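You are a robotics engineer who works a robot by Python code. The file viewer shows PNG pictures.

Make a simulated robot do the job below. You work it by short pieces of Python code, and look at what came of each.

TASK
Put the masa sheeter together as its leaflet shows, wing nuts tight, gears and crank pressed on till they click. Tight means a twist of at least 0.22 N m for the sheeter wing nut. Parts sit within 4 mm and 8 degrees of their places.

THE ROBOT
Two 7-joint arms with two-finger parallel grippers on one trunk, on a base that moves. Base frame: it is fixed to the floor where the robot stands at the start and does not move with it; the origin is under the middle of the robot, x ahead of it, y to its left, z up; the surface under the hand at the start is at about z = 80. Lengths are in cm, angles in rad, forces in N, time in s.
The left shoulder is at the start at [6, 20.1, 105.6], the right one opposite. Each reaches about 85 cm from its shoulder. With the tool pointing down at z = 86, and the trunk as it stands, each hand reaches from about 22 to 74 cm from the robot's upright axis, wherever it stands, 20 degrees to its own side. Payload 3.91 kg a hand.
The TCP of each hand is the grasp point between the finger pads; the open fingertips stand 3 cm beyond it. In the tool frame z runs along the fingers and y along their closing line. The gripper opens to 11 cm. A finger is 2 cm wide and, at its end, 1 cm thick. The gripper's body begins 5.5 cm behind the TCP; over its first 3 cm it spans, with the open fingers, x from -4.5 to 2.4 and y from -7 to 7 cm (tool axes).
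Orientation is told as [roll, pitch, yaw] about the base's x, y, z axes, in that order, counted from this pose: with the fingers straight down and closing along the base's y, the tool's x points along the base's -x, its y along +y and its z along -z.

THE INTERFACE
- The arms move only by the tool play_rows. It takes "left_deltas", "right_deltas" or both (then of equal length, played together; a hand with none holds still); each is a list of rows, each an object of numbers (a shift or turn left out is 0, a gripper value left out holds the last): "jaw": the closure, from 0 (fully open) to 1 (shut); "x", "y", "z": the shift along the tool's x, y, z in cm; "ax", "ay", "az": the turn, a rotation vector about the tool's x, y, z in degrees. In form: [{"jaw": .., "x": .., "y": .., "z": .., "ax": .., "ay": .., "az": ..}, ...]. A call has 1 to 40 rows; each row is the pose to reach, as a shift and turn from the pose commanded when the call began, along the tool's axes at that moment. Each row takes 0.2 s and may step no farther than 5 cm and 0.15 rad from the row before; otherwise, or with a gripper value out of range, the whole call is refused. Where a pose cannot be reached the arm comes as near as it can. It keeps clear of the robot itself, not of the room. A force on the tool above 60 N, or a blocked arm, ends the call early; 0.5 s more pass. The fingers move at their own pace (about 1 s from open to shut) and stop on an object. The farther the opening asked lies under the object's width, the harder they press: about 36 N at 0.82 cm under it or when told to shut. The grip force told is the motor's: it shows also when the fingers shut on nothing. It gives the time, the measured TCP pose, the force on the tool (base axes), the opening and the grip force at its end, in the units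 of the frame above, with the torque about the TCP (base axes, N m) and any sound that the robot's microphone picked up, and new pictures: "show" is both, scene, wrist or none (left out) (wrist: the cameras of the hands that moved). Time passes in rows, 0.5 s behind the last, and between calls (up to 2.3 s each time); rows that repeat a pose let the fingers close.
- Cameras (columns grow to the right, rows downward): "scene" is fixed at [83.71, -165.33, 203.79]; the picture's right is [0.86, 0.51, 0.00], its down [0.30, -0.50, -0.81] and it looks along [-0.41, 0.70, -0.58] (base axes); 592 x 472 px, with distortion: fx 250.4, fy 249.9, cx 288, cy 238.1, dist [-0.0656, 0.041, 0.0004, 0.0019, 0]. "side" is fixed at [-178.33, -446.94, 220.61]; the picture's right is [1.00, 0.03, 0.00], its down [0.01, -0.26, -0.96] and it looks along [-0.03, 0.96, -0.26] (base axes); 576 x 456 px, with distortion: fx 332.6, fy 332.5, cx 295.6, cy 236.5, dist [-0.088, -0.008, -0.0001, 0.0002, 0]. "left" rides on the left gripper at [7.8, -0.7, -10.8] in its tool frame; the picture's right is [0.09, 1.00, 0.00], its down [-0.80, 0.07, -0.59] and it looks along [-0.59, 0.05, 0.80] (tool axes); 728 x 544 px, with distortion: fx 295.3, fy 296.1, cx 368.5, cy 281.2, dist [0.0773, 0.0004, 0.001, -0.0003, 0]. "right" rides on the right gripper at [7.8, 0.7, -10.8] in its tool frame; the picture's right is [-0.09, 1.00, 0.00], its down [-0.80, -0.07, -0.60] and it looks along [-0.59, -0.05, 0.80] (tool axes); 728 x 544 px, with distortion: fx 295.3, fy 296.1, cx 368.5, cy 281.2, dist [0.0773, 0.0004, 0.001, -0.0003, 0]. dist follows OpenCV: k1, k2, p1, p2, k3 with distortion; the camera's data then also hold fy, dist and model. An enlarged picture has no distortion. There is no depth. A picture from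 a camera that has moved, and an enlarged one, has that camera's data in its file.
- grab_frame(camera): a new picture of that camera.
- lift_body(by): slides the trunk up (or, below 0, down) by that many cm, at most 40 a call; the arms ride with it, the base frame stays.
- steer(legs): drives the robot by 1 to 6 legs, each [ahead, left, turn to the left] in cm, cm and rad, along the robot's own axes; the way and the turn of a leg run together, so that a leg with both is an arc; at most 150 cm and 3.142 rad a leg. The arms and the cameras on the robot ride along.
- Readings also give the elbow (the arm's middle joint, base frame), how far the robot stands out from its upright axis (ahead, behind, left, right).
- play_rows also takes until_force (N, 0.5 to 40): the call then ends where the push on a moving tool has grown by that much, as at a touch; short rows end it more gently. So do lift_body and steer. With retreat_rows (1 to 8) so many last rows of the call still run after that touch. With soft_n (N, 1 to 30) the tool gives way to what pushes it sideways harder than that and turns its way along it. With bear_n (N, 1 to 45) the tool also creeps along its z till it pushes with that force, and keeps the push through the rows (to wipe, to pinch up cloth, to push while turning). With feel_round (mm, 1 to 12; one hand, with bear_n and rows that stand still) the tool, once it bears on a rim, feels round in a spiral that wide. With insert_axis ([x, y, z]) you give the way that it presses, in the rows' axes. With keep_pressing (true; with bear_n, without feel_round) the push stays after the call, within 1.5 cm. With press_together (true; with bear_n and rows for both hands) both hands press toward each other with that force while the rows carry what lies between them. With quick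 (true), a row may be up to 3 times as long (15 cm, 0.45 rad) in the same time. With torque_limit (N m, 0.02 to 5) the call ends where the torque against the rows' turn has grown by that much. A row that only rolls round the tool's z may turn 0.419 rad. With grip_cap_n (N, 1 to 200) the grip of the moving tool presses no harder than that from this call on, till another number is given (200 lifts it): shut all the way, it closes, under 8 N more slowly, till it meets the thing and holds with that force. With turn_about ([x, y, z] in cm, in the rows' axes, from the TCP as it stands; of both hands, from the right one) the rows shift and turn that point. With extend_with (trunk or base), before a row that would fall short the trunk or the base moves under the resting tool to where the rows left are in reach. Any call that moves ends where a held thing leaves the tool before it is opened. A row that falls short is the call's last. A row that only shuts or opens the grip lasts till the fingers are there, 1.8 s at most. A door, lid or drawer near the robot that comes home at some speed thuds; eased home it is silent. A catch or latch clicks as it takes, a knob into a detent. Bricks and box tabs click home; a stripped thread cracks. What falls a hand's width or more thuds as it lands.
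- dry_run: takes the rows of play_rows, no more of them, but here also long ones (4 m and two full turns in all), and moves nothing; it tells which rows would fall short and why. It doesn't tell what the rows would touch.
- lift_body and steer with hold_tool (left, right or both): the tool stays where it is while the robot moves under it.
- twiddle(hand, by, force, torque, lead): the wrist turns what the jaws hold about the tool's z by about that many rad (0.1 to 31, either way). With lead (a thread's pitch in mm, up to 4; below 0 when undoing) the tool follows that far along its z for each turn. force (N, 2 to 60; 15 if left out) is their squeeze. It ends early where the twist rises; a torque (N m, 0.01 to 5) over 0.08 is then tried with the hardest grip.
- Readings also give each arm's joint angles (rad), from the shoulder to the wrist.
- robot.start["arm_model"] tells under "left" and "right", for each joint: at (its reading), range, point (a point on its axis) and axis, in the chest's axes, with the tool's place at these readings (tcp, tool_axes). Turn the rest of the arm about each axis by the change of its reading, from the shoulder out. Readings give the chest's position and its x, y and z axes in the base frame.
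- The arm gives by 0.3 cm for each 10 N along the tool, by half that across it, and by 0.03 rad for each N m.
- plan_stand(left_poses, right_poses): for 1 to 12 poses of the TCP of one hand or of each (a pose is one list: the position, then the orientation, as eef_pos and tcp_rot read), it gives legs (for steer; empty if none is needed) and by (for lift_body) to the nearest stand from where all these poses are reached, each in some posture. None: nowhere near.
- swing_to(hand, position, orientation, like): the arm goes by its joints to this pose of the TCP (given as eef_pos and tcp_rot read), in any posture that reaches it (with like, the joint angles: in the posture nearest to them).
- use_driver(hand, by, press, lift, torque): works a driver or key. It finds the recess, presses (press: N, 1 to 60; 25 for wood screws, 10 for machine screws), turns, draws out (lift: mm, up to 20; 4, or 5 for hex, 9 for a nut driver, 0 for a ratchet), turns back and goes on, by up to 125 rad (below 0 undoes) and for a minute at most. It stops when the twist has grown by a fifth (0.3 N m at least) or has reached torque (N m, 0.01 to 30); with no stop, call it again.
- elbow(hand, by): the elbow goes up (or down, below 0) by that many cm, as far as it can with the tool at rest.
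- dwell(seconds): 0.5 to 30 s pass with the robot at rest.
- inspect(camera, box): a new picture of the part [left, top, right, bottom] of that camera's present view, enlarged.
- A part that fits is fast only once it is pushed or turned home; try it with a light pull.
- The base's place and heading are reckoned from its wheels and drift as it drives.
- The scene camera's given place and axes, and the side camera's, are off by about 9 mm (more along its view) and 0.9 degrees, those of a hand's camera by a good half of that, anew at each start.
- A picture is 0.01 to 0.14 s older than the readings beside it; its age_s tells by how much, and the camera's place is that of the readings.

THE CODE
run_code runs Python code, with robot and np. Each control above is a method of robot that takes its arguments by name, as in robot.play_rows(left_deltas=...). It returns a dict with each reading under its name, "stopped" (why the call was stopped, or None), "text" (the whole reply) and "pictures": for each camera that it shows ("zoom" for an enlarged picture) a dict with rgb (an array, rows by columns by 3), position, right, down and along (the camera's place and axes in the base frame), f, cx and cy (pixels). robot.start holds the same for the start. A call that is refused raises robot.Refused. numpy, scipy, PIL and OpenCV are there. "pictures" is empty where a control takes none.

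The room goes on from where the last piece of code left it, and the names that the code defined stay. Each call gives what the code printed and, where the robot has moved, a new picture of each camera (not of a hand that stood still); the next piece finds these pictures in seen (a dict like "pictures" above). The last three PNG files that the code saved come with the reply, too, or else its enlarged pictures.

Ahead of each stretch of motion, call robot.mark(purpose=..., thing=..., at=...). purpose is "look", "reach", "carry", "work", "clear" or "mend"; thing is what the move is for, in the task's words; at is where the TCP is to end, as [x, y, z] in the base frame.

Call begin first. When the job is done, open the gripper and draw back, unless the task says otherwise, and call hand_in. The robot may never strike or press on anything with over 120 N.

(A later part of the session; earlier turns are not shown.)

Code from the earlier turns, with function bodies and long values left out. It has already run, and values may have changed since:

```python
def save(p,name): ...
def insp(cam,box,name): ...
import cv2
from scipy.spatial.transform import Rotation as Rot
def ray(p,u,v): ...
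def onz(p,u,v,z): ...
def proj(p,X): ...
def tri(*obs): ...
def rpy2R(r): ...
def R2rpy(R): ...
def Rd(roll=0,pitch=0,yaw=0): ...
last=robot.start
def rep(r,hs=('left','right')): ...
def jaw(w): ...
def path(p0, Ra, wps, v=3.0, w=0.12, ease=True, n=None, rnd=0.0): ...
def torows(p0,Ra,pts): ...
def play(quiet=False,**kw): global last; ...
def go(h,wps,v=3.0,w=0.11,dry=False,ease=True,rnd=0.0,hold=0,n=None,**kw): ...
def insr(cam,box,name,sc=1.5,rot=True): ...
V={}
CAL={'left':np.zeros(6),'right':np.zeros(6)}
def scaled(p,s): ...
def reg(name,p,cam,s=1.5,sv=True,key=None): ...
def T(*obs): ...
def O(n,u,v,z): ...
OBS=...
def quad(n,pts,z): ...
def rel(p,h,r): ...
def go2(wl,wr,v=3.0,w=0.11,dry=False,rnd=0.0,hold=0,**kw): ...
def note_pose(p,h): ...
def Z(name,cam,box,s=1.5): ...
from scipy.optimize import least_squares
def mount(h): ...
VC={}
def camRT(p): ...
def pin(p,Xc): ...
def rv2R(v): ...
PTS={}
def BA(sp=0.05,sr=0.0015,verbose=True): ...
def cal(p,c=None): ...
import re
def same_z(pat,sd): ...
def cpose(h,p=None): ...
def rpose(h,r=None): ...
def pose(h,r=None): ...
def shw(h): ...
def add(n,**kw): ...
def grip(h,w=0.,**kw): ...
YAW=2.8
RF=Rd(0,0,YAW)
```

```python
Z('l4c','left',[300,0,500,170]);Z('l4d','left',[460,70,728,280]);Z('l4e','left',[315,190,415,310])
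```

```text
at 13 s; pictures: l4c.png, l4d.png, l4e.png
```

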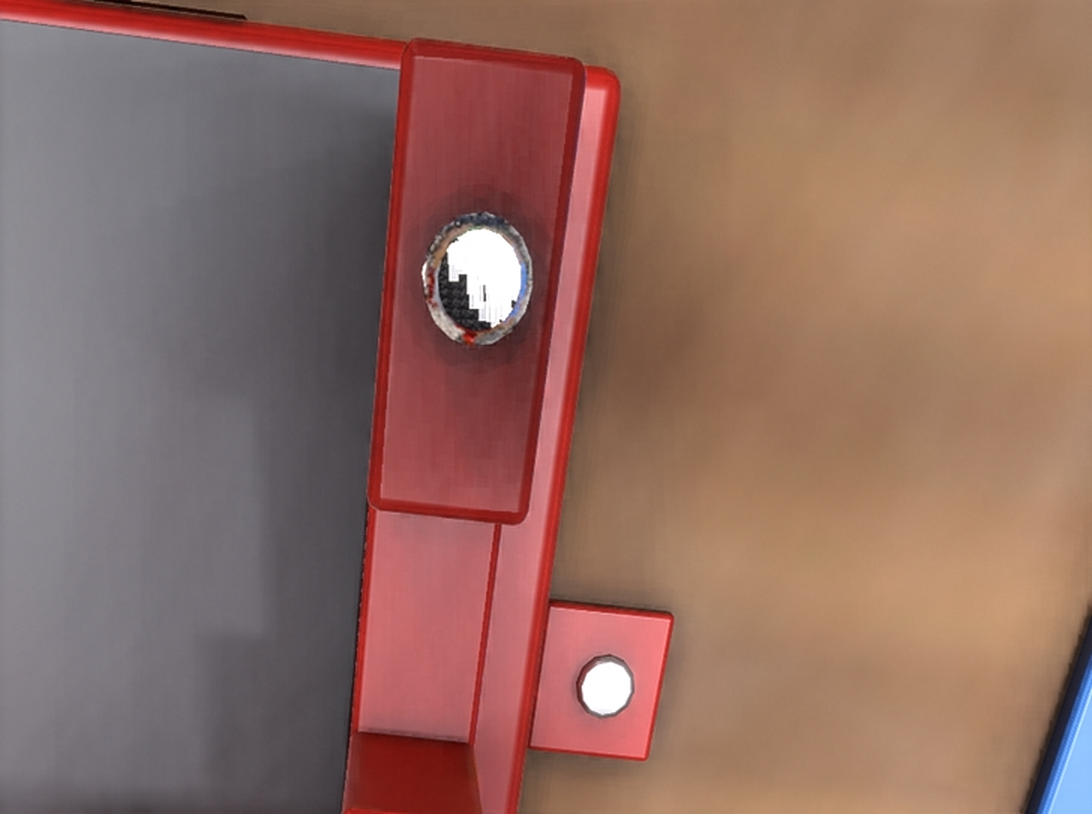

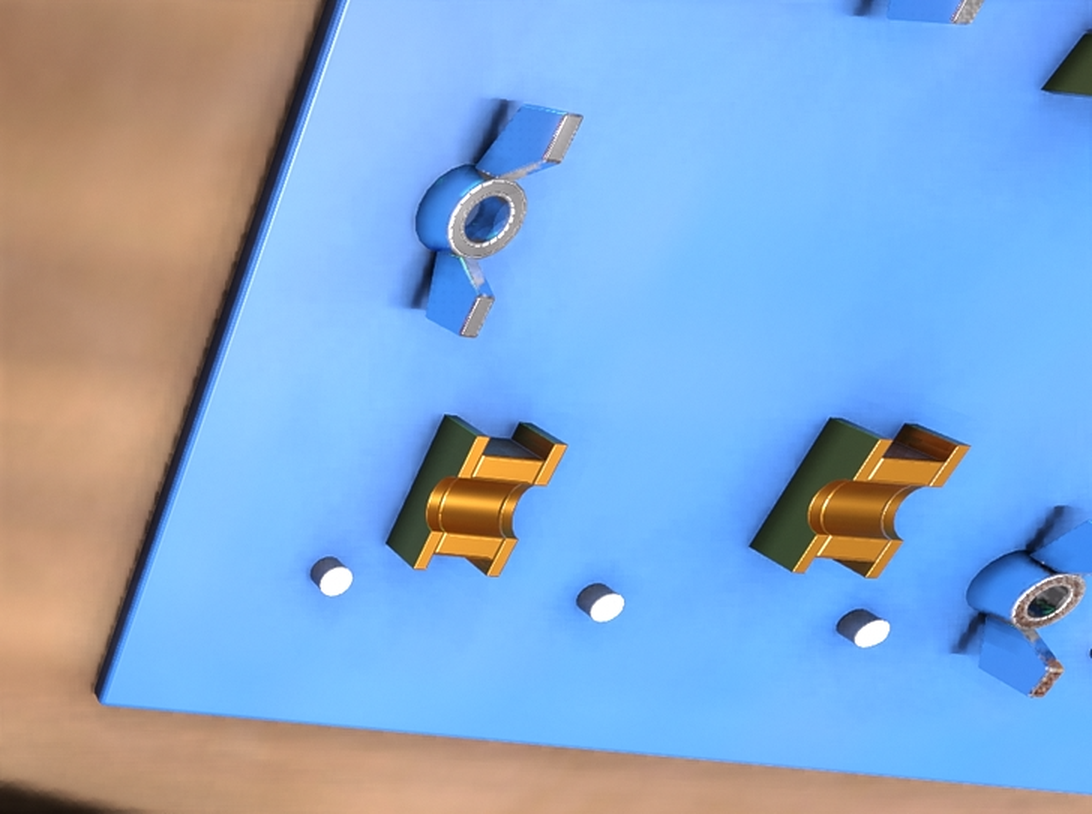

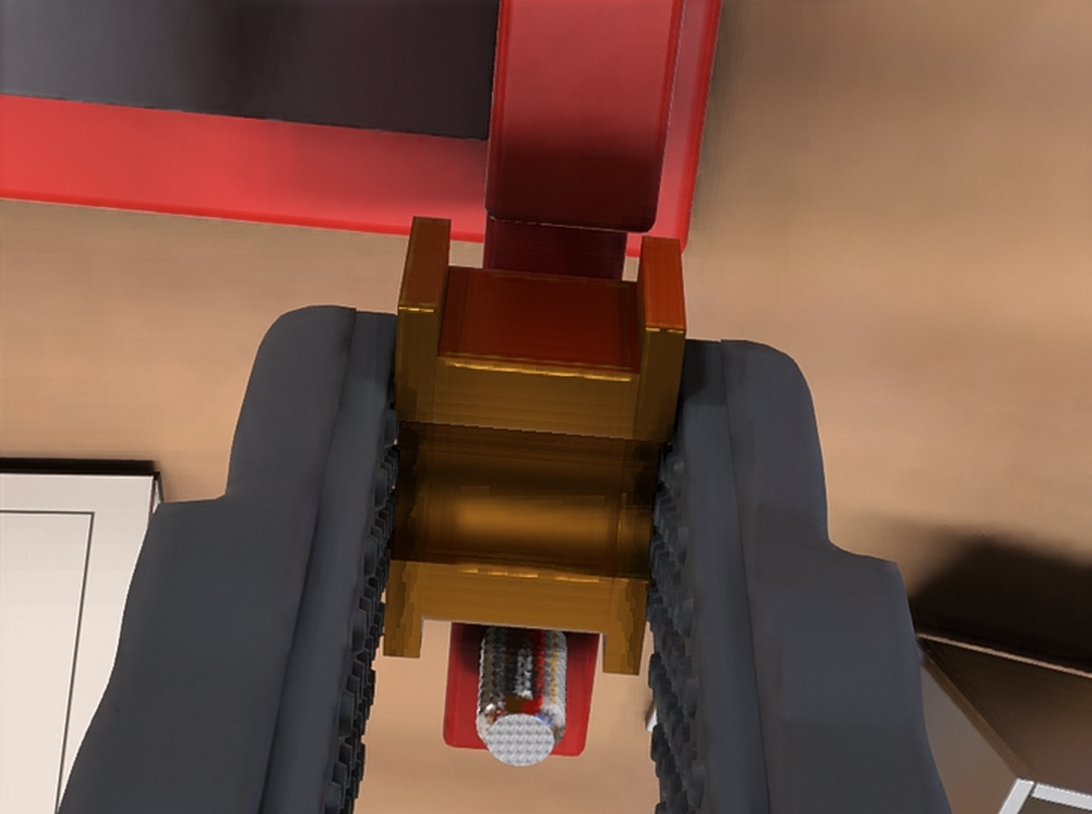

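```python
add('l4a',Li3=(526,181),Lo3=(644,191),Li4=(507,411),Lo4=(617,421),bolt=(755,70),Lfloor3=(538,110))
add('l4e',sLB=(520,740),Li6=(446,744),Lo6=(583,755))
OBS['Lo6']+= [('r0f',791,726)][:0]
del OBS['Li6'],OBS['Lo6']
add('l4c',Li1=(409,44),Lo1=(581,62),Li2=(372,507),Lo2=(523,521),sLF=(482,279))
add('l4b',Ri3=(58,213),Ri4=(152,389),Ro4=(71,383),Ri5=(226,523),Ro5=(151,521),Ri6=(293,657),sRB=(166,637),chRB=(392,377))
add('l4d',nut2=(487,218),lo1a=(477,436),lo1b=(567,445),lo1d=(413,568),peg1=(336,580),peg2=(607,607),peg3=(871,633),lo3a=(882,438),lo3b=(970,446),lo3c=(877,577),nut4=(1050,601),matFR=(103,703))
s=BA()
for k,v in PTS.items(): print(k,v,end='; ')
def intool(n,u,v,axis,val):
    p=cal(n);t,R=V[n]['tcp'];o,d=ray(p,u,v);vk=VC.get(V[n]['key'],np.zeros(6))
    o=R.T@(o-vk[:3]-t);d=R.T@(rv2R(vk[3:]).T@d)
    return o+d*(val-o[axis])/d[axis]
print()
for z in (1.8,1.9,2.0):
    P=np.array([intool('l4e',u,v,2,z) for u,v in[(398,306),(686,330),(638,674),(383,656)]]);print(z,P.mean(0),P[:,:2].ravel())
print([intool('l4e',u,v,2,3.3) for u,v in[(414,217),(680,239),(448,266),(637,282)]])
```

```text
left [ 0.41 -0.48 -0.63] [-0.21 -0.2  -0.54] sd [0.03 0.04 0.1 ] [0.11 0.08 0.09]
right [-0.45 -0.07  0.28] [ 0.26  0.31 -0.48] sd [0.06 0.06 0.1 ] [0.17 0.18 0.11]
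finger [0.95 0.08 3.  ] cost 72.90346160992483 284
left [ 33.93  28.98 128.22] [ 0.06  0.01 -0.02] [ 0.11  0.01 -0.06]
left [45.54 26.21 95.  ] [-0.06 -0.02  0.01] [0.03 0.   0.09]
left [ 45.96  26.22 103.9 ] [-0.02  0.04 -0.02] [-0.09  0.04 -0.02]
left [ 49.98   3.35 108.51] [ 0.06 -0.05  0.03] [-0.06 -0.09 -0.01]
right [ 29.44  -6.44 129.73] [-0.03  0.02  0.01] [0.01 0.02 0.04]
  big Lo2 r0f [-3.09 -0.74]
  big Lfloor3 r0f [ 2.55 -0.31]
  big nut4 l3b [ 2.26 -0.83]
Lo1 [48.03  4.72 93.72]; Li1 [48.11  3.45 93.7 ]; Lo2 [51.04  4.89 93.74]; Li2 [51.13  3.59 93.73]; Lo3 [53.62  5.   93.71]; Li3 [53.7   3.71 93.71]; Lo4 [56.33  5.15 93.73]; Li4 [56.41  3.84 93.72]; Lo5 [58.92  5.27 93.72]; Li5 [59.03  3.96 93.72]; Ri3 [ 54.39 -11.93  93.72]; Ro3 [ 54.49 -13.24  93.72]; Ri4 [ 57.13 -11.84  93.72]; Ro4 [ 57.22 -13.15  93.72]; Ri5 [ 59.66 -11.67  93.72]; Ro5 [ 59.8  -13.02  93.72]; Ri6 [ 62.72 -11.59  93.72]; Ri2 [ 51.84 -12.1   93.72]; sLF [49.4   4.17 95.15]; sRB [ 61.36 -12.33  95.15]; sLB [60.66  4.68 95.15]; chRF [ 48.28 -12.08  83.07]; chRB [ 58.71 -11.61  88.56]; chLF [47.57  3.34 83.02]; Lfloor3 [53.68  3.75 90.82]; lo2a [51.69 26.24 82.21]; lo2b [51.58 28.34 82.21]; lo2c [54.78 28.5  82.21]; lo2d [54.89 26.4  82.21]; lo1a [55.72 21.65 82.2 ]; lo1b [55.6  23.73 82.2 ]; lo1d [58.9  21.81 82.2 ]; lo3a [54.44 30.44 82.22]; lo3b [54.31 32.53 82.2 ]; lo3c [57.48 32.79 82.21]; lo4a [52.31 41.2  82.21]; lo4b [51.92 43.25 82.21]; lo4c [55.08 43.88 82.21]; lo4d [55.45 41.8  82.22]; up2a [44.77 30.33 82.21]; up2b [44.95 32.43 82.21]; up2c [48.12 32.14 82.2 ]; up2d [47.93 30.05 82.21]; up4a [46.68 41.56 82.21]; up4b [46.57 43.65 82.21]; up4c [49.76 43.82 82.2 ]; up4d [49.85 41.73 82.22]; up4bot [49.86 41.75 80.74]; up3c [43.93 43.87 82.21]; up3d [44.06 41.76 82.21]; peg1 [59.8  20.67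 81.35]; peg2 [59.46 27.67 81.34]; peg3 [59.15 34.66 81.35]; peg4 [58.75 41.64 81.35]; nut2 [51.61 19.73 81.9 ]; nut3 [45.36 38.51 81.91]; nut4 [57.51 37.59 81.92]; matFR [64.34 16.46 80.75]; bolt [54.87  7.91 80.55]; hopH1 [70.62  9.61 80.42]; 
1.8 [ 0.1  -0.01  1.8 ] [ 1.67 -1.05  1.68  1.02 -1.48  1.03 -1.5  -1.03]
1.9 [ 0.03 -0.01  1.9 ] [ 1.62 -1.06  1.63  1.03 -1.55  1.04 -1.58 -1.04]
2.0 [-0.04 -0.    2.  ] [ 1.57 -1.06  1.58  1.04 -1.63  1.05 -1.65 -1.05]
[array([ 1.65, -1.04,  3.3 ]), array([1.66, 1.03, 3.3 ]), array([ 1.26, -0.75,  3.3 ]), array([1.26, 0.74, 3.3 ])]
at 13 s; pictures: none, as the robot has not moved
```

```python
import time
def tpose(n):
    t,R=V[n]['tcp'];vk=VC.get(V[n]['key'],np.zeros(6));c=camRT(V[n])[0];dR=rv2R(vk[3:])
    return c+vk[:3]+dR@(t-c),dR@R
YAW=2.6;RF=Rd(0,0,YAW)
t,R=tpose('l4e');t0,R0_=pose('left')
b=t+R@np.array([0.03,-0.01,3.4]);print('block bottom',b)
d=np.array([57.67,4.55,0])-[b[0],b[1],0];print(d)
p1=t0+d
r=go('left',[(p1+[0,0,-.15],RF)],v=1,n=1)
print(shw('left')[0]-p1)
```

```text
block bottom [57.74  4.36 94.3 ]
[-0.07  0.19  0.  ]
t 14.0 stopped: None
  left [57.67  4.55 97.63] rpy [ 0.23 -0.34  2.41] F [0.5, -0.6, -1.0] M [0.0, -0.01, 0.01] w 2.06 g 35.8 q [-0.37  0.92 -0.02  1.12 -0.33  1.24  0.52]
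  | left joints allow a turn about the tool's z of: [3.84, -3.142]
left cam-pose [57.79  4.55 97.57] [ 0.28 -0.19  2.46]
[ 0.15 -0.08 -0.09]
at 14 s; pictures: scene, side
```

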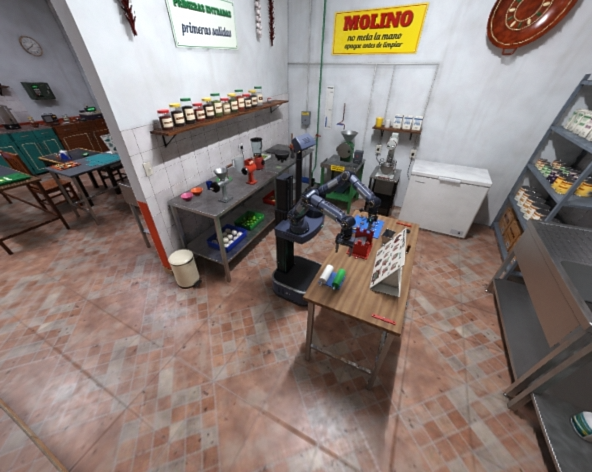

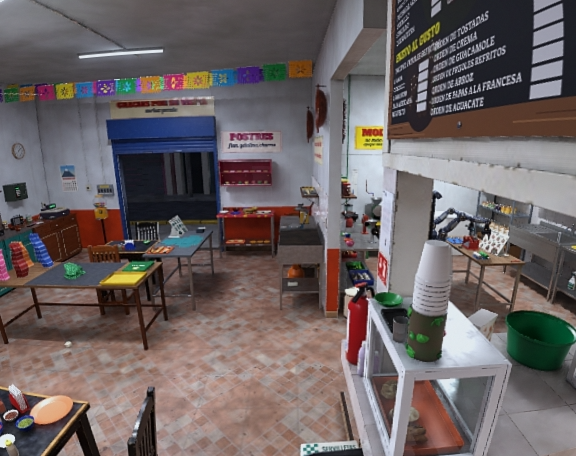

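```python
Z('l5a','left',[285,130,445,310])
VC[V['l5a']['key']]=VC[V['l4a']['key']].copy()
print(proj(cal('l5a'),[PTS[k] for k in('Li3','Lo3','Li4','Lo4','bolt','sLB')]))
print(proj(cal('l4a'),[PTS[k] for k in('Li3','Lo3','Li4','Lo4','bolt','sLB')]))
def flow(n0,n1,uv,h=25,s=40):
    a=cv2.cvtColor(V[n0]['rgb'],cv2.COLOR_RGB2GRAY).astype(np.float32);b=cv2.cvtColor(V[n1]['rgb'],cv2.COLOR_RGB2GRAY).astype(np.float32)
    u,v=uv;tp=a[v-h:v+h+1,u-h:u+h+1];u0=max(u-h-s,0);v0=max(v-h-s,0)
    m=cv2.matchTemplate(b[v0:v+h+s+1,u0:u+h+s+1],tp,cv2.TM_CCOEFF_NORMED);j,i=np.unravel_index(m.argmax(),m.shape)
    return u0+i+h,v0+j+h,round(float(m.max()),2)
for uv in[(526,181),(644,191),(617,421),(755,70),(526,763),(284,584),(1010,548)]: print(uv,flow('l4a','l5a',uv))
```

```text
[[511.71 173.28]
 [631.85 182.19]
 [496.23 406.06]
 [606.81 414.32]
 [745.94  57.73]
 [521.37 761.15]]
[[526.28 181.35]
 [644.95 191.34]
 [507.56 411.4 ]
 [617.01 420.68]
 [754.96  69.95]
 [528.17 764.06]]
(526, 181) (np.int64(504), np.int64(187), 0.98)
(644, 191) (np.int64(623), np.int64(196), 0.9)
(617, 421) (np.int64(602), np.int64(426), 0.7)
(755, 70) (np.int64(741), np.int64(66), 0.98)
(526, 763) (np.int64(513), np.int64(769), 0.89)
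(284, 584) (np.int64(277), np.int64(585), 0.98)
(1010, 548) (np.int64(1003), np.int64(542), 0.99)
at 14 s; pictures: l5a.png
```

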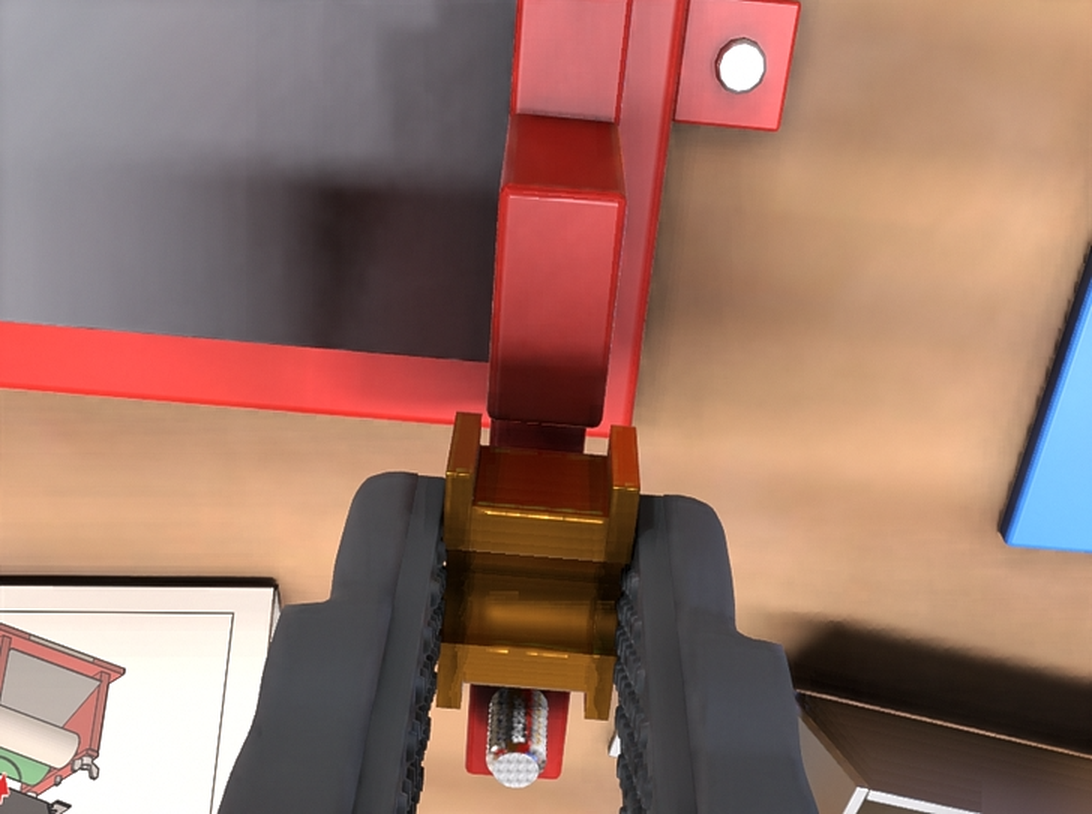

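```python
s=BA(sp=.08,sr=.003)
def locate(n,obs,sp=.15,sr=.005,px=1.5,prior=None,vb=True):
    # obs: list of (view,X or name,u,v), all from one camera pose
    key=V[n]['key'];c=CAL[V[n]['cam']];t,Rc=camRT(V[n]);t=t+Rc@c[:3];Rc=Rc@rv2R(c[3:])
    pr=np.zeros(6) if prior is None else prior
    def f(x):
        r=[]
        for m,X,u,v in obs:
            X=PTS[X] if isinstance(X,str) else np.array(X,float)
            r+=list((pin(V[m],(rv2R(x[3:])@Rc).T@(X-t-x[:3]))-[u,v])/px)
        return np.array(r+list((x[:3]-pr[:3])/sp)+list((x[3:]-pr[3:])/sr))
    s=least_squares(f,pr.copy(),x_scale=[.1,.1,.1,.003,.003,.003],loss='soft_l1',f_scale=2.);VC[key]=s.x
    t,R=tpose(n)
    if vb: print('corr',s.x[:3],np.degrees(s.x[3:]),'res px',np.round(s.fun[:-6]*px,1),'\n tool',t,np.degrees(R2rpy(R)))
    return t,R
t4,R4=tpose('l4a');print('before',t4,np.degrees(R2rpy(R4)))
t,R=locate('l5a',[('l5a','Li3',504,187),('l5a','Lo3',623,196),('l5a','Lo4',602,426),('l5a','Li4',491,417),('l5a','bolt',741,66),('l5a','sLB',513,769),('l5a','Lfloor3',516,113)])
print('moved',t-t4,'block',t+R@np.array([0.03,-0.01,3.4]),'slot',np.mean([PTS[k] for k in('Li4','Lo4','Li5','Lo5')],0))
for k in('sLF','sLB','sRB','Li1','Lo1','Li2','Lo2','Li3','Lo3','Li4','Lo4','Li5','Lo5','Ri2','Ri3','Ro3','Ri4','Ro4','Ri5','Ro5','Ri6'): print(k,PTS[k],end='; ')
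```

```text
left [ 0.41 -0.46 -0.63] [-0.15 -0.21 -0.56] sd [0.04 0.05 0.1 ] [0.14 0.12 0.1 ]
right [-0.41 -0.08  0.28] [ 0.19  0.17 -0.46] sd [0.08 0.08 0.1 ] [0.24 0.26 0.15]
finger [0.95 0.08 3.  ] cost 67.55871840934427 284
left [ 33.93  28.98 128.22] [ 0.09  0.01 -0.03] [ 0.1   0.01 -0.07]
left [45.54 26.21 95.  ] [-0.07 -0.05 -0.  ] [ 0.04 -0.02  0.1 ]
left [ 45.96  26.22 103.9 ] [-0.02  0.05 -0.02] [-0.16  0.06 -0.02]
left [ 49.98   3.35 108.51] [ 0.05 -0.05  0.03] [-0.06 -0.11 -0.  ]
right [ 29.44  -6.44 129.73] [-0.04  0.04  0.03] [0.03 0.04 0.11]
  big Lo2 r0f [-3.13 -0.65]
  big Lfloor3 r0f [ 2.59 -0.32]
  big nut4 l3b [ 2.18 -0.8 ]
before [57.78  4.38 97.7 ] [-0.11  0.04  2.94]
corr [-0.09  0.    0.03] [-0.05 -0.09  0.06] res px [ 0.3 -0.2  0.8 -0.3 -2.5 -0.7 -1.6  0.  -0.2  0.   1.7  0.7  1.1  0.5] 
 tool [57.71  4.55 97.61] [ 0.22 -0.28  2.52]
moved [-0.07  0.17 -0.09] block [57.7   4.55 94.21] slot [57.67  4.55 93.73]
sLF [49.41  4.16 95.16]; sLB [60.66  4.68 95.16]; sRB [ 61.38 -12.34  95.15]; Li1 [48.11  3.44 93.71]; Lo1 [48.03  4.71 93.73]; Li2 [51.13  3.58 93.74]; Lo2 [51.04  4.88 93.74]; Li3 [53.7   3.7  93.71]; Lo3 [53.62  4.99 93.71]; Li4 [56.41  3.83 93.73]; Lo4 [56.33  5.15 93.74]; Li5 [59.03  3.96 93.72]; Lo5 [58.92  5.27 93.73]; Ri2 [ 51.85 -12.12  93.73]; Ri3 [ 54.41 -11.94  93.73]; Ro3 [ 54.5  -13.25  93.73]; Ri4 [ 57.14 -11.85  93.73]; Ro4 [ 57.24 -13.17  93.72]; Ri5 [ 59.68 -11.68  93.73]; Ro5 [ 59.81 -13.03  93.73]; Ri6 [ 62.73 -11.59  93.73];
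at 14 s; pictures: none, as the robot has not moved
```

```python
EST={'left':(t.copy(),R.copy()),'right':cpose('right')}
def pose(h,r=None): return rpose(h,r) if r is not None else EST[h]
def blend(h,g):
    t,R=EST[h];t1,R1=cpose(h);t2,R2=rpose(h)
    tm=(t1+t2)/2;rv=(Rot.from_matrix(R.T@R1).as_rotvec()+Rot.from_matrix(R.T@R2).as_rotvec())/2
    EST[h]=(t+g*(tm-t),R@rv2R(g*rv))
def after(h,p0,Ra,pts,r,g=None):
    if r['stopped'] is None and g!=1:
        EST[h]=(pts[-1][0].copy(),pts[-1][1].copy())
        if g is None: g=min(.5,np.linalg.norm(pts[-1][0]-p0)/40)
        if g>0.15: blend(h,g)
    else: blend(h,1.)
def go(h,wps,v=3.0,w=0.11,dry=False,ease=True,rnd=0.0,hold=0,n=None,g=None,pre=(),post=(),**kw):
    p0,Ra=pose(h)
    pts=[(p0,Ra,x) for x in pre]+path(p0,Ra,wps,v,w,ease,n=n,rnd=rnd); pts+= [pts[-1]]*hold+[(pts[-1][0],pts[-1][1],x) for x in post]
    rows=torows(p0,Ra,pts)
    if dry:
        r=robot.dry_run(**{h+'_deltas':rows}); print(len(rows),r['text']); return r
    r=play(**{h+'_deltas':rows},**kw)
    if any(k in kw for k in('soft_n','bear_n')): g=1
    after(h,p0,Ra,pts,r,g)
    if not kw.get('quiet'): print('  est',EST[h][0],np.degrees(R2rpy(EST[h][1])))
    return r
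def go2(wl,wr,v=3.0,w=0.11,dry=False,rnd=0.0,hold=0,**kw):
    pl,Rl=pose('left');pr,Rr=pose('right')
    n=max(len(path(pl,Rl,wl,v,w)),len(path(pr,Rr,wr,v,w)))
    a=path(pl,Rl,wl,v,w,n=n,rnd=rnd);b=path(pr,Rr,wr,v,w,n=n,rnd=rnd)
    a+=[a[-1]]*hold;b+=[b[-1]]*hold
    A=torows(pl,Rl,a);B=torows(pr,Rr,b)
    if dry:
        r=robot.dry_run(left_deltas=A,right_deltas=B);print(len(A),r['text']);return r
    r=play(left_deltas=A,right_deltas=B,**kw);after('left',pl,Rl,a,r);after('right',pr,Rr,b,r);return r
def Z(name,cam,box,s=1.5):
    r=robot.inspect(camera=cam,box=[int(round(b)) for b in box])
    q=reg(name,r['pictures']['zoom'],cam,s)
    if cam in('left','right'): q['tcp']=cpose(cam,q);q['w']=last[cam+'_gripper_width']
    return q
r=go('left',[([57.68,4.55,93.85],R)],v=.45,ease=False,until_force=8)
Z('l6a','left',[285,130,445,310])
```

```text
t 16.7 stopped: stopped in row 9 (left hand): the force on the tool changed by as much as was asked; the commanded pose now lies on the row's line, as far along as the tool got
  left [57.65  4.56 94.14] rpy [ 0.23 -0.29  2.58] F [0.6, 0.1, -0.5] M [0.0, 0.02, -0.02] w 2.06 g 36.0 q [-0.35  0.95 -0.03  1.16 -0.34  1.16  0.53]
  | left joints allow a turn about the tool's z of: [3.84, -3.142]
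  | stopped in row 9 (left hand): the force on the tool changed by as much as was asked; the commanded pose now lies on the row's line, as far along as the tool got
  est [57.67  4.6  94.13] [ 0.21 -0.26  2.47]
at 17 s; pictures: scene, left, side, l6a.png
```

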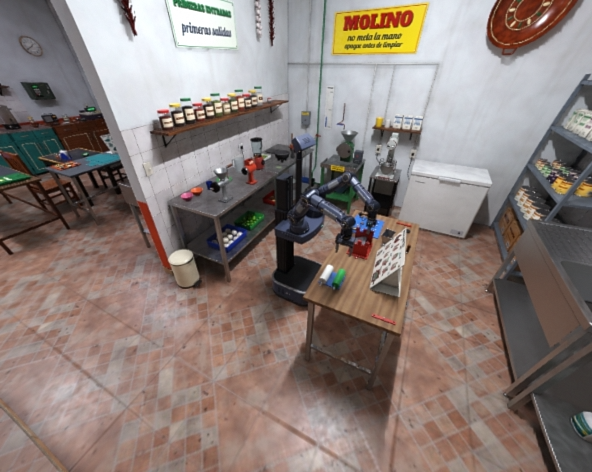

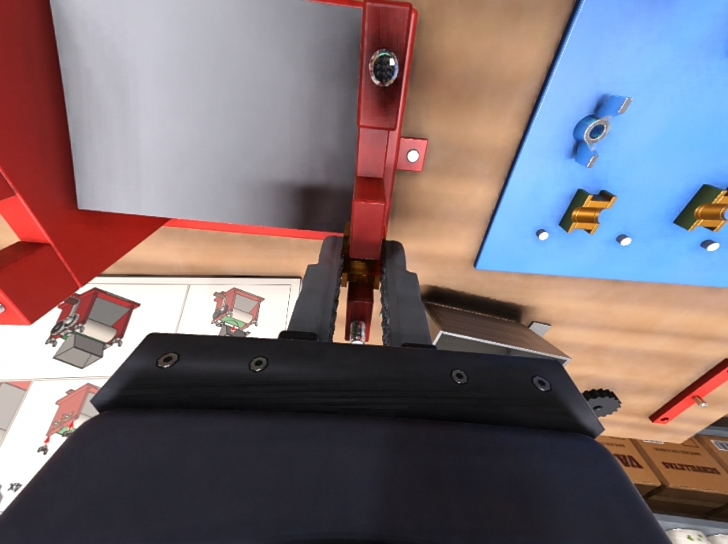

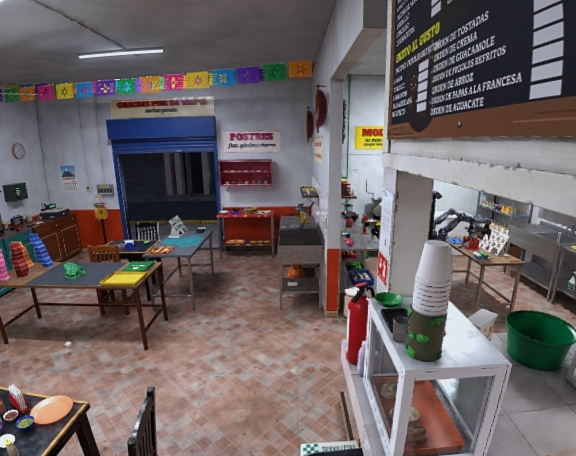

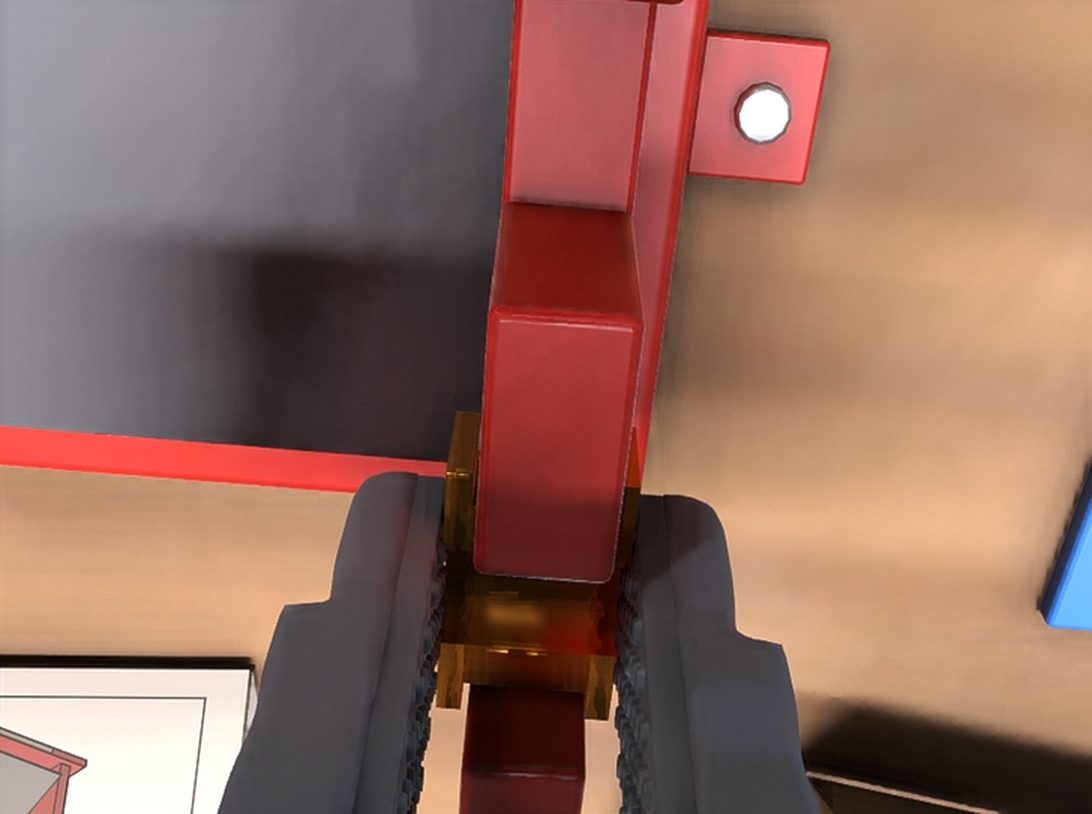

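```python
def mk(p,t,at): robot.mark(purpose=p,thing=t,at=[float(round(x,1)) for x in at])
def release(h,w,thing):
    mk('clear',thing,EST[h][0]); return grip(h,w,quiet=True)
release('left',3.7,'lower bearing block')
c=(PTS['lo1b']+PTS['lo1d'])/2;g=np.array([c[0],c[1],84.15]);Rg=Rd(0,0,3.0)
mk('reach','lower bearing block',g)
t=EST['left'][0]
r=go('left',[([t[0],t[1],100.5],RF),([57.4,18,99.5],Rg),([g[0],g[1],90],Rg),(g,Rg)],v=3.2,rnd=.8)
print(r['stopped'],g)
Z('l7a','left',[285,190,445,310])
```

```text
t 21.8 stopped: None
  left [57.09 22.9  84.1 ] rpy [-0.46 -0.06  2.86] F [-0.1, 0.2, 0.0] M [0.0, 0.01, -0.01] w 3.72 g 0.0 q [ 0.    0.93 -0.09  1.34 -0.35  0.88  0.22]
  | left joints allow a turn about the tool's z of: [3.665, -3.491]
  est [57.19 22.78 84.14] [-0.23  0.01  2.94]
None [57.24 22.75 84.15]
at 22 s; pictures: scene, left, side, l7a.png
```

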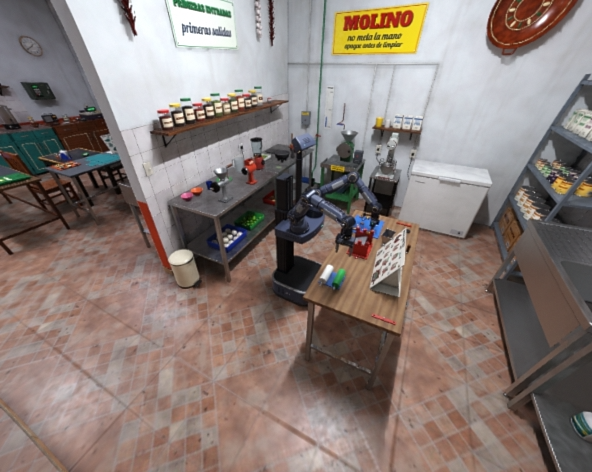

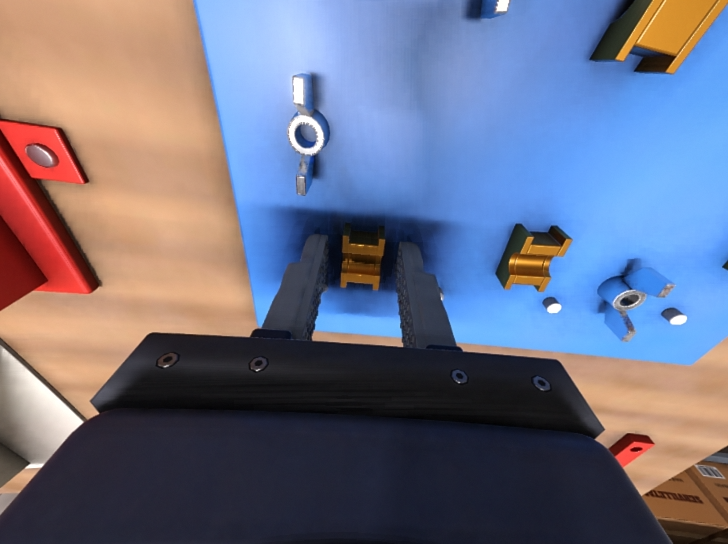

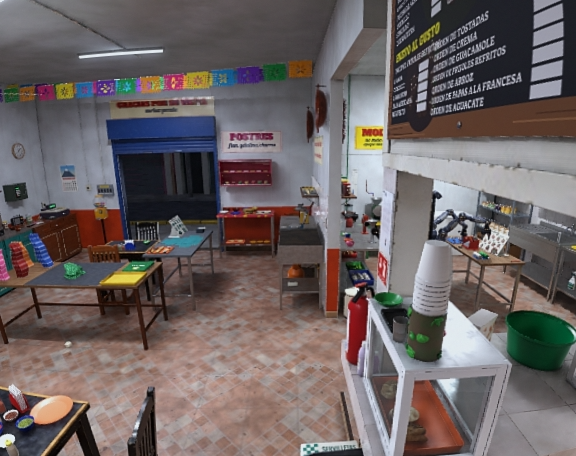

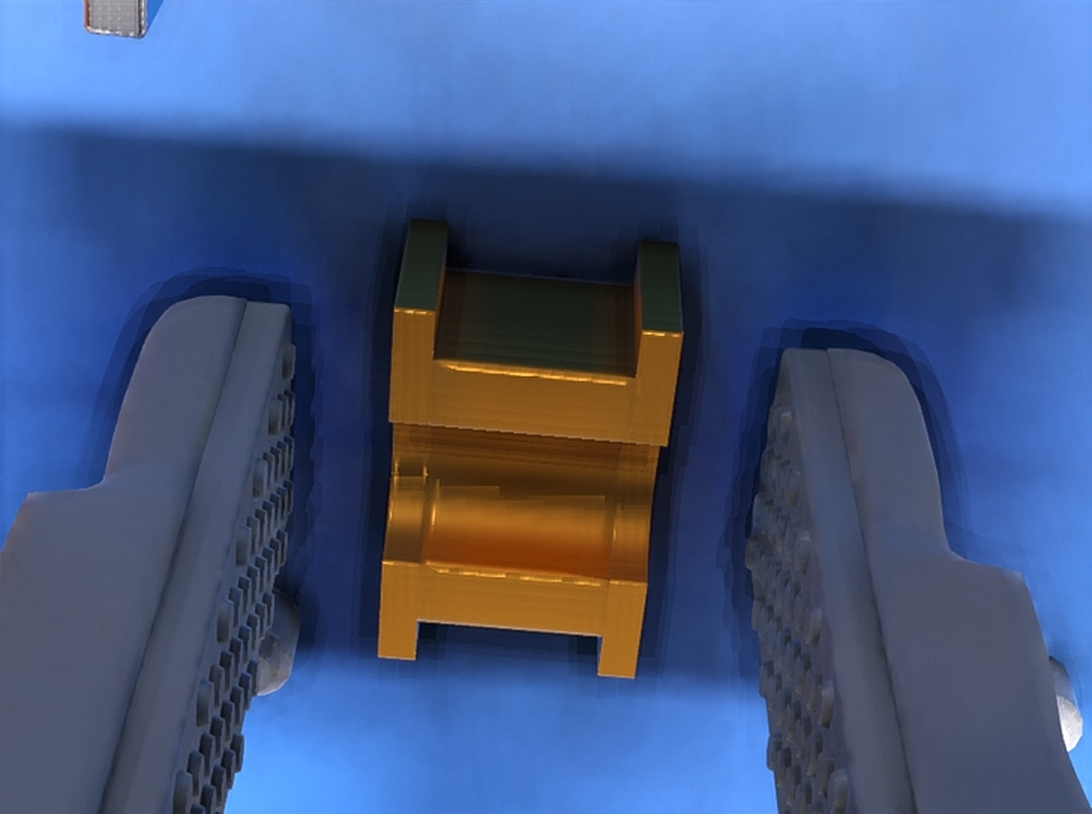

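```python
SL={'LB':np.array([57.67,4.55]),'LF':np.array([52.37,4.31]),'RB':np.array([58.45,-12.43]),'RF':np.array([53.15,-12.67])}
r=grip('left',0)
s_=SL['RB'];mk('carry','lower bearing block',[*s_,94.1])
t=EST['left'][0]
wp=[([t[0],t[1],90],RF),([57.5,14,100.8],RF),([s_[0],s_[1]+1.5,101],RF),([*s_,97.7],RF)]
d=go('left',wp+[([*s_,94],RF)],v=3.2,rnd=.8,dry=True)
if 'every row' in d['text']:
    r=go('left',wp,v=3.2,rnd=.8)
    Z('l8a','left',[285,130,445,310]);Z('l8b','left',[300,0,500,170]);Z('l8c','left',[470,0,728,320])
```

```text
t 22.8 stopped: None
  left [57.26 22.82 84.04] rpy [-0.4   0.06  2.86] F [-0.6, -0.1, 0.8] M [-0.03, 0.01, 0.03] w 2.06 g 36.4 q [ 0.    0.93 -0.09  1.33 -0.35  0.89  0.22]
  | left joints allow a turn about the tool's z of: [3.665, -3.491]
19 every row is in reach
t 27.3 stopped: None
  left [ 58.33 -12.47  97.66] rpy [ 0.   -0.29  2.41] F [1.0, 0.4, -1.1] M [0.01, 0.01, 0.0] w 2.06 g 36.2 q [-0.6   1.3  -0.03  0.54 -0.27  1.5   0.68]
  | left joints allow a turn about the tool's z of: [3.84, -2.443]
  est [ 58.4  -12.46  97.67] [ 0.04 -0.09  2.52]
at 27 s; pictures: scene, left, side, l8a.png, l8b.png, l8c.png
```

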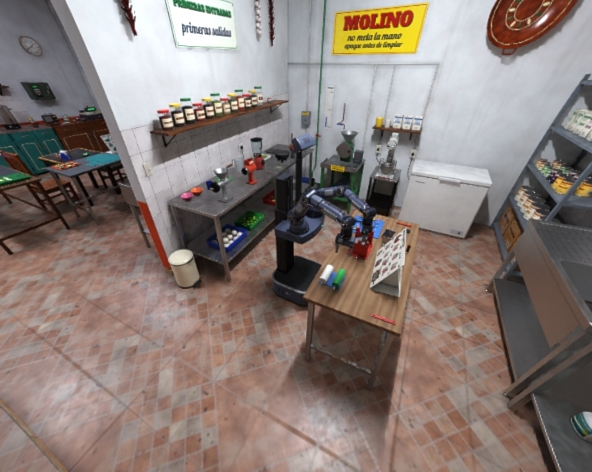

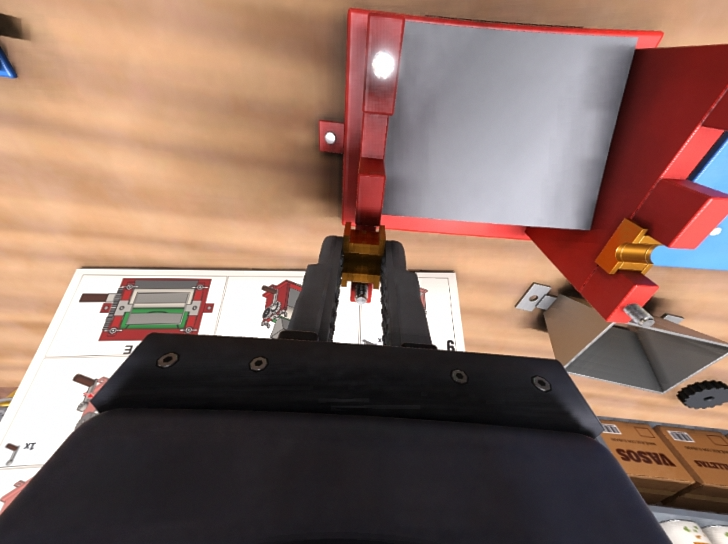

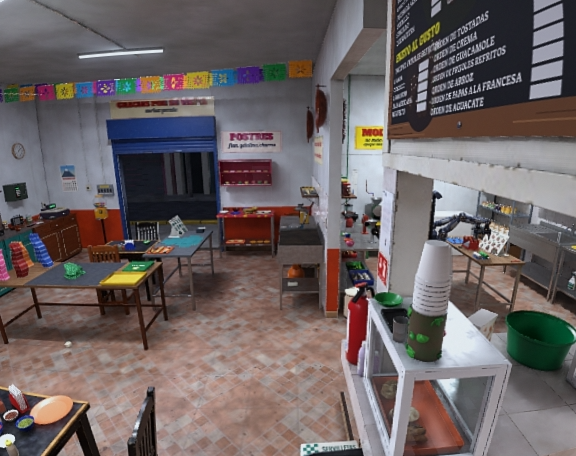

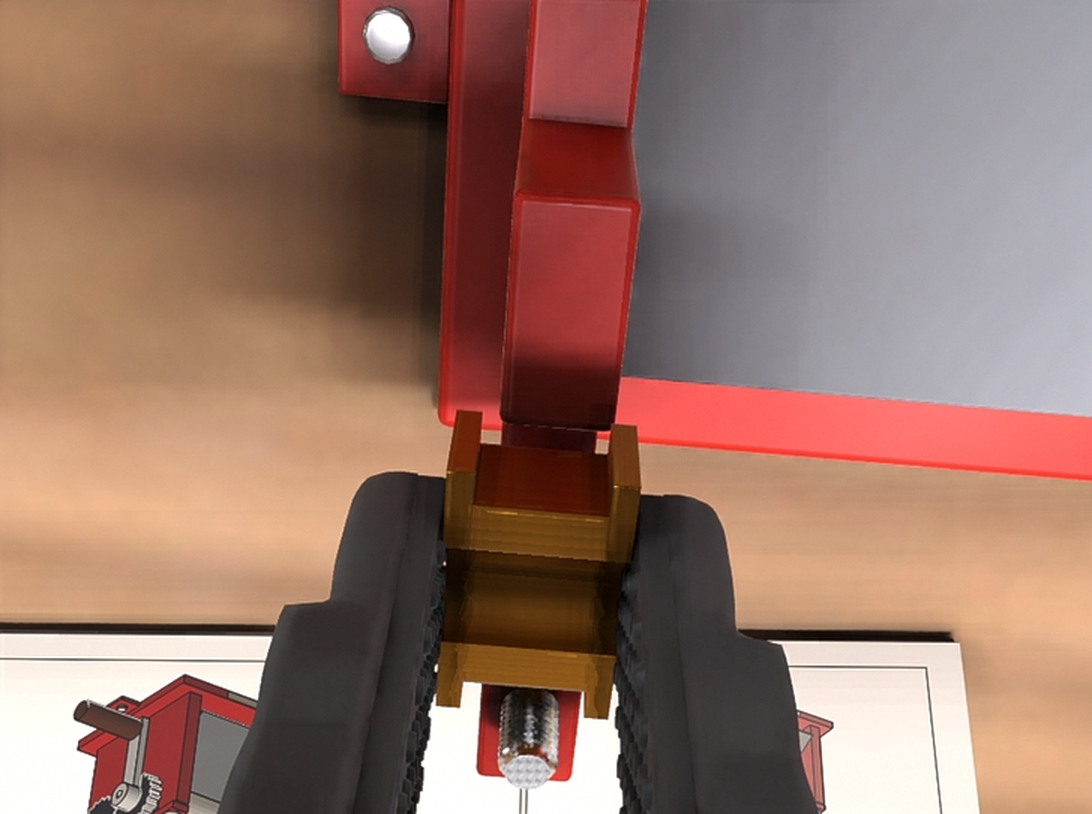

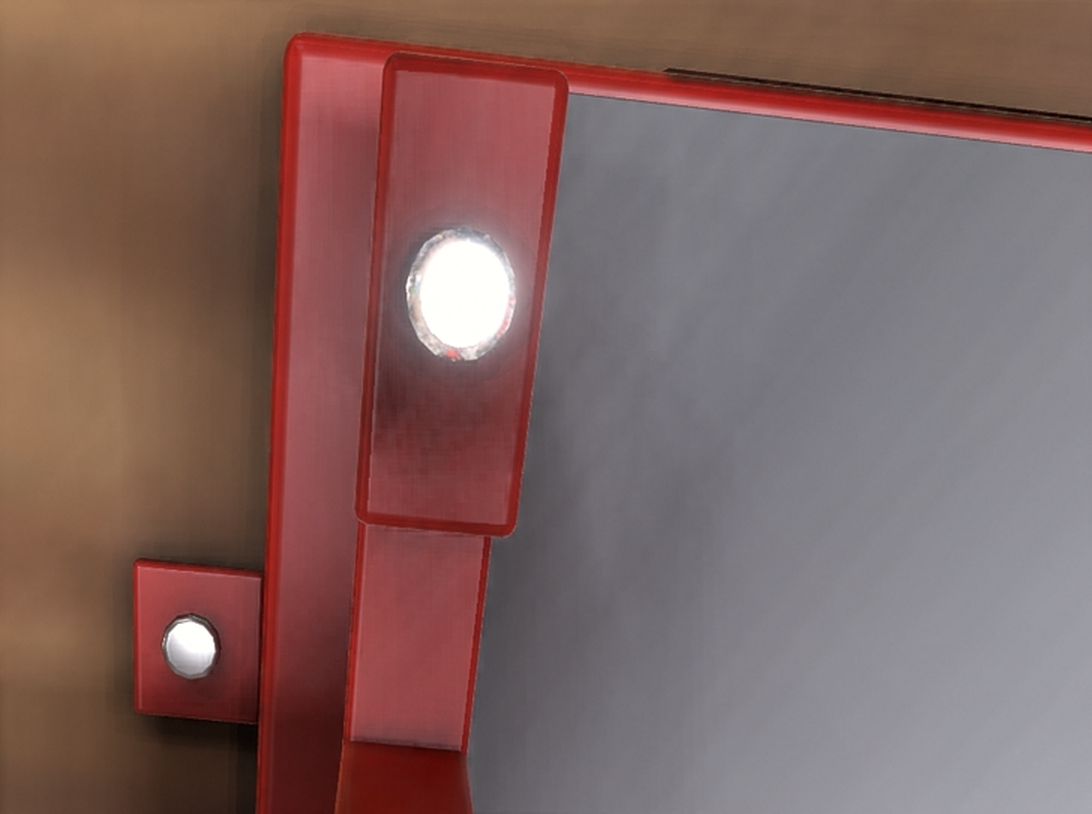

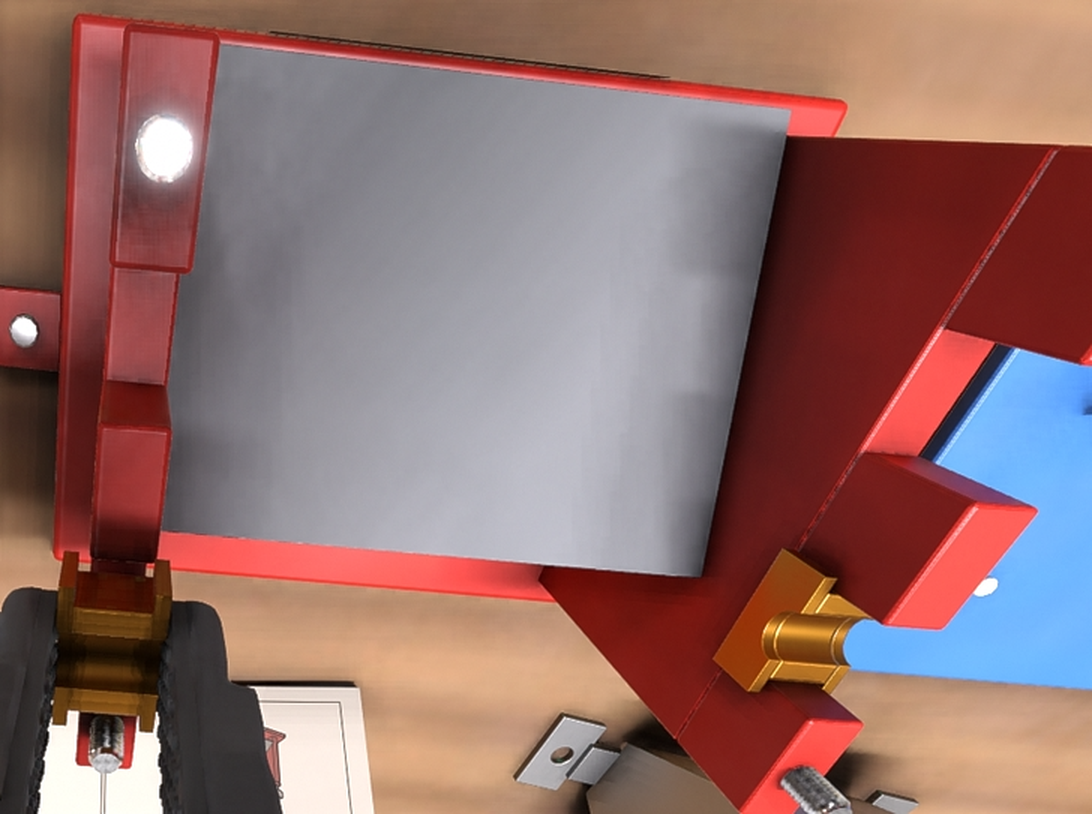

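```python
FC=np.array([55.41,-4.06,0.]);FYAW=2.6
def F(x,y,z): return FC+rv2R([0,0,np.radians(FYAW)])@np.array([x,y,z],float)
def Fi(X): return rv2R([0,0,-np.radians(FYAW)])@(np.array(X,float)-FC)
for k in('sLF','sLB','sRB','Li1','Lo1','Li2','Lo2','Li3','Lo3','Li4','Lo4','Li5','Lo5','Ri2','Ri3','Ro3','Ri4','Ro4','Ri5','Ro5','Ri6','bolt'): print(k,Fi(PTS[k]),end='; ')
XE={1:-6.96,2:-3.945,3:-1.355,4:1.355,5:3.945,6:6.96}
def M(k):
    if k[0]=='s': return F(5.63*(1 if k[2]=='B' else -1),8.5*(1 if k[1]=='L' else -1),95.16)
    s=1 if k[0]=='L' else -1
    return F(XE[int(k[2])],s*(8.5+(.65 if k[1]=='o' else -.65)),93.73)
def loc(h,**views):
    obs=[(n,M(k) if re.fullmatch(r's[LR][FB]|[LR][io]\d',k) else PTS[k],*uv) for n,d in views.items() for k,uv in d.items()]
    t,R=locate(obs[0][0],obs);EST[h]=(t,R);print(' in frame',Fi(t));return t,R
print()
t,R=loc('left',l8a=dict(Ro3=(516,195),Ri3=(637,203),Ro4=(502,421),Ri4=(612,429),sRB=(526,772)),l8b=dict(Ro1=(389,57),Ri1=(565,76),Ro2=(359,519),Ri2=(511,533),sRF=(464,293)),l8c=dict(Li3=(975,503),Lo3=(1036,510),Li4=(886,624),Lo4=(941,629),Li5=(812,718),Lo5=(862,723)))
def blk(n,pts,z=1.93):
    P=np.array([intool(n,u,v,2,z) for u,v in pts]);print('block in tool',P.mean(0),'size',P[:2,0].mean()-P[2:,0].mean(),P[1:3,1].mean()-P[[0,3],1].mean());return P.mean(0)
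b=blk('l8a',[(446,470),(640,487),(607,718),(437,706)])
print(Fi(t+R@(b+[0,0,1.5])))
```

```text
sLF [-5.62  8.48 95.16]; sLB [ 5.64  8.49 95.16]; sRB [ 5.59 -8.54 95.15]; Li1 [-6.95  7.82 93.71]; Lo1 [-6.97  9.1  93.73]; Li2 [-3.93  7.83 93.74]; Lo2 [-3.96  9.13 93.74]; Li3 [-1.35  7.83 93.71]; Lo3 [-1.38  9.13 93.71]; Li4 [ 1.36  7.84 93.73]; Lo4 [ 1.34  9.16 93.74]; Li5 [ 3.98  7.85 93.72]; Lo5 [ 3.93  9.16 93.73]; Ri2 [-3.92 -7.89 93.73]; Ri3 [-1.36 -7.83 93.73]; Ro3 [-1.33 -9.14 93.73]; Ri4 [ 1.38 -7.86 93.73]; Ro4 [ 1.41 -9.18 93.72]; Ri5 [ 3.92 -7.81 93.73]; Ro5 [ 3.99 -9.16 93.73]; Ri6 [ 6.97 -7.86 93.73]; bolt [-0.01 11.97 80.58]; 
corr [ 0.05 -0.   -0.02] [-0.08 -0.14 -0.24] res px [ 2.4 -2.1  0.8  0.8  1.   0.2 -1.4  1.2  1.9  0.2  0.9 -0.9 -0.3  0.2 -0.2 -0.3 -1.2  0.9 -1.4 -0.5 -0.6  0.6  1.7 -0.7 -3.1 -0.1 -0.5 -0.3 -1.7  1.3  1.4
  0.4] 
 tool [ 58.44 -12.58  97.63] [ 0.06 -0.22  2.22]
 in frame [ 2.64 -8.65 97.63]
block in tool [ 0.03 -0.01  1.93] size 3.1871662888489554 2.075763906039458
[ 2.62 -8.65 94.2 ]
at 27 s; pictures: none, as the robot has not moved
```

```python
def insert_block(h,b,fx,fy,zfloor=90.73,hb=1.5,Rt=None,uf=8):
    Rt=RF if Rt is None else Rt
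    t,R=EST[h];tgt=F(fx,fy,zfloor)-Rt@(b+[0,0,hb])
    p1=np.array([tgt[0],tgt[1],t[2]-.1]);p2=tgt+[0,0,-.3]
    pts=[(p1,Rt,None),(p1+[0,0,-.1],Rt,None)]+path(p1+[0,0,-.1],Rt,[(p2,Rt)],v=.48,ease=False)
    r=play(**{h+'_deltas':torows(t,R,pts)},until_force=uf,quiet=True)
    z=(cpose(h)[0][2]+rpose(h)[0][2])/2
    EST[h]=(np.array([tgt[0],tgt[1],z]),Rt)
    print('stopped',r['stopped'] and r['stopped'][:30],'z',round(z,2),'expected',tgt[2].round(2),'F',r[h+'_force'])
    return z-tgt[2]
e=insert_block('left',b,2.65,-8.5)
```

```text
stopped None z 94.17 expected 94.16 F [-1.3, -1.4, 6.4]
at 30 s; pictures: scene, left, side
```

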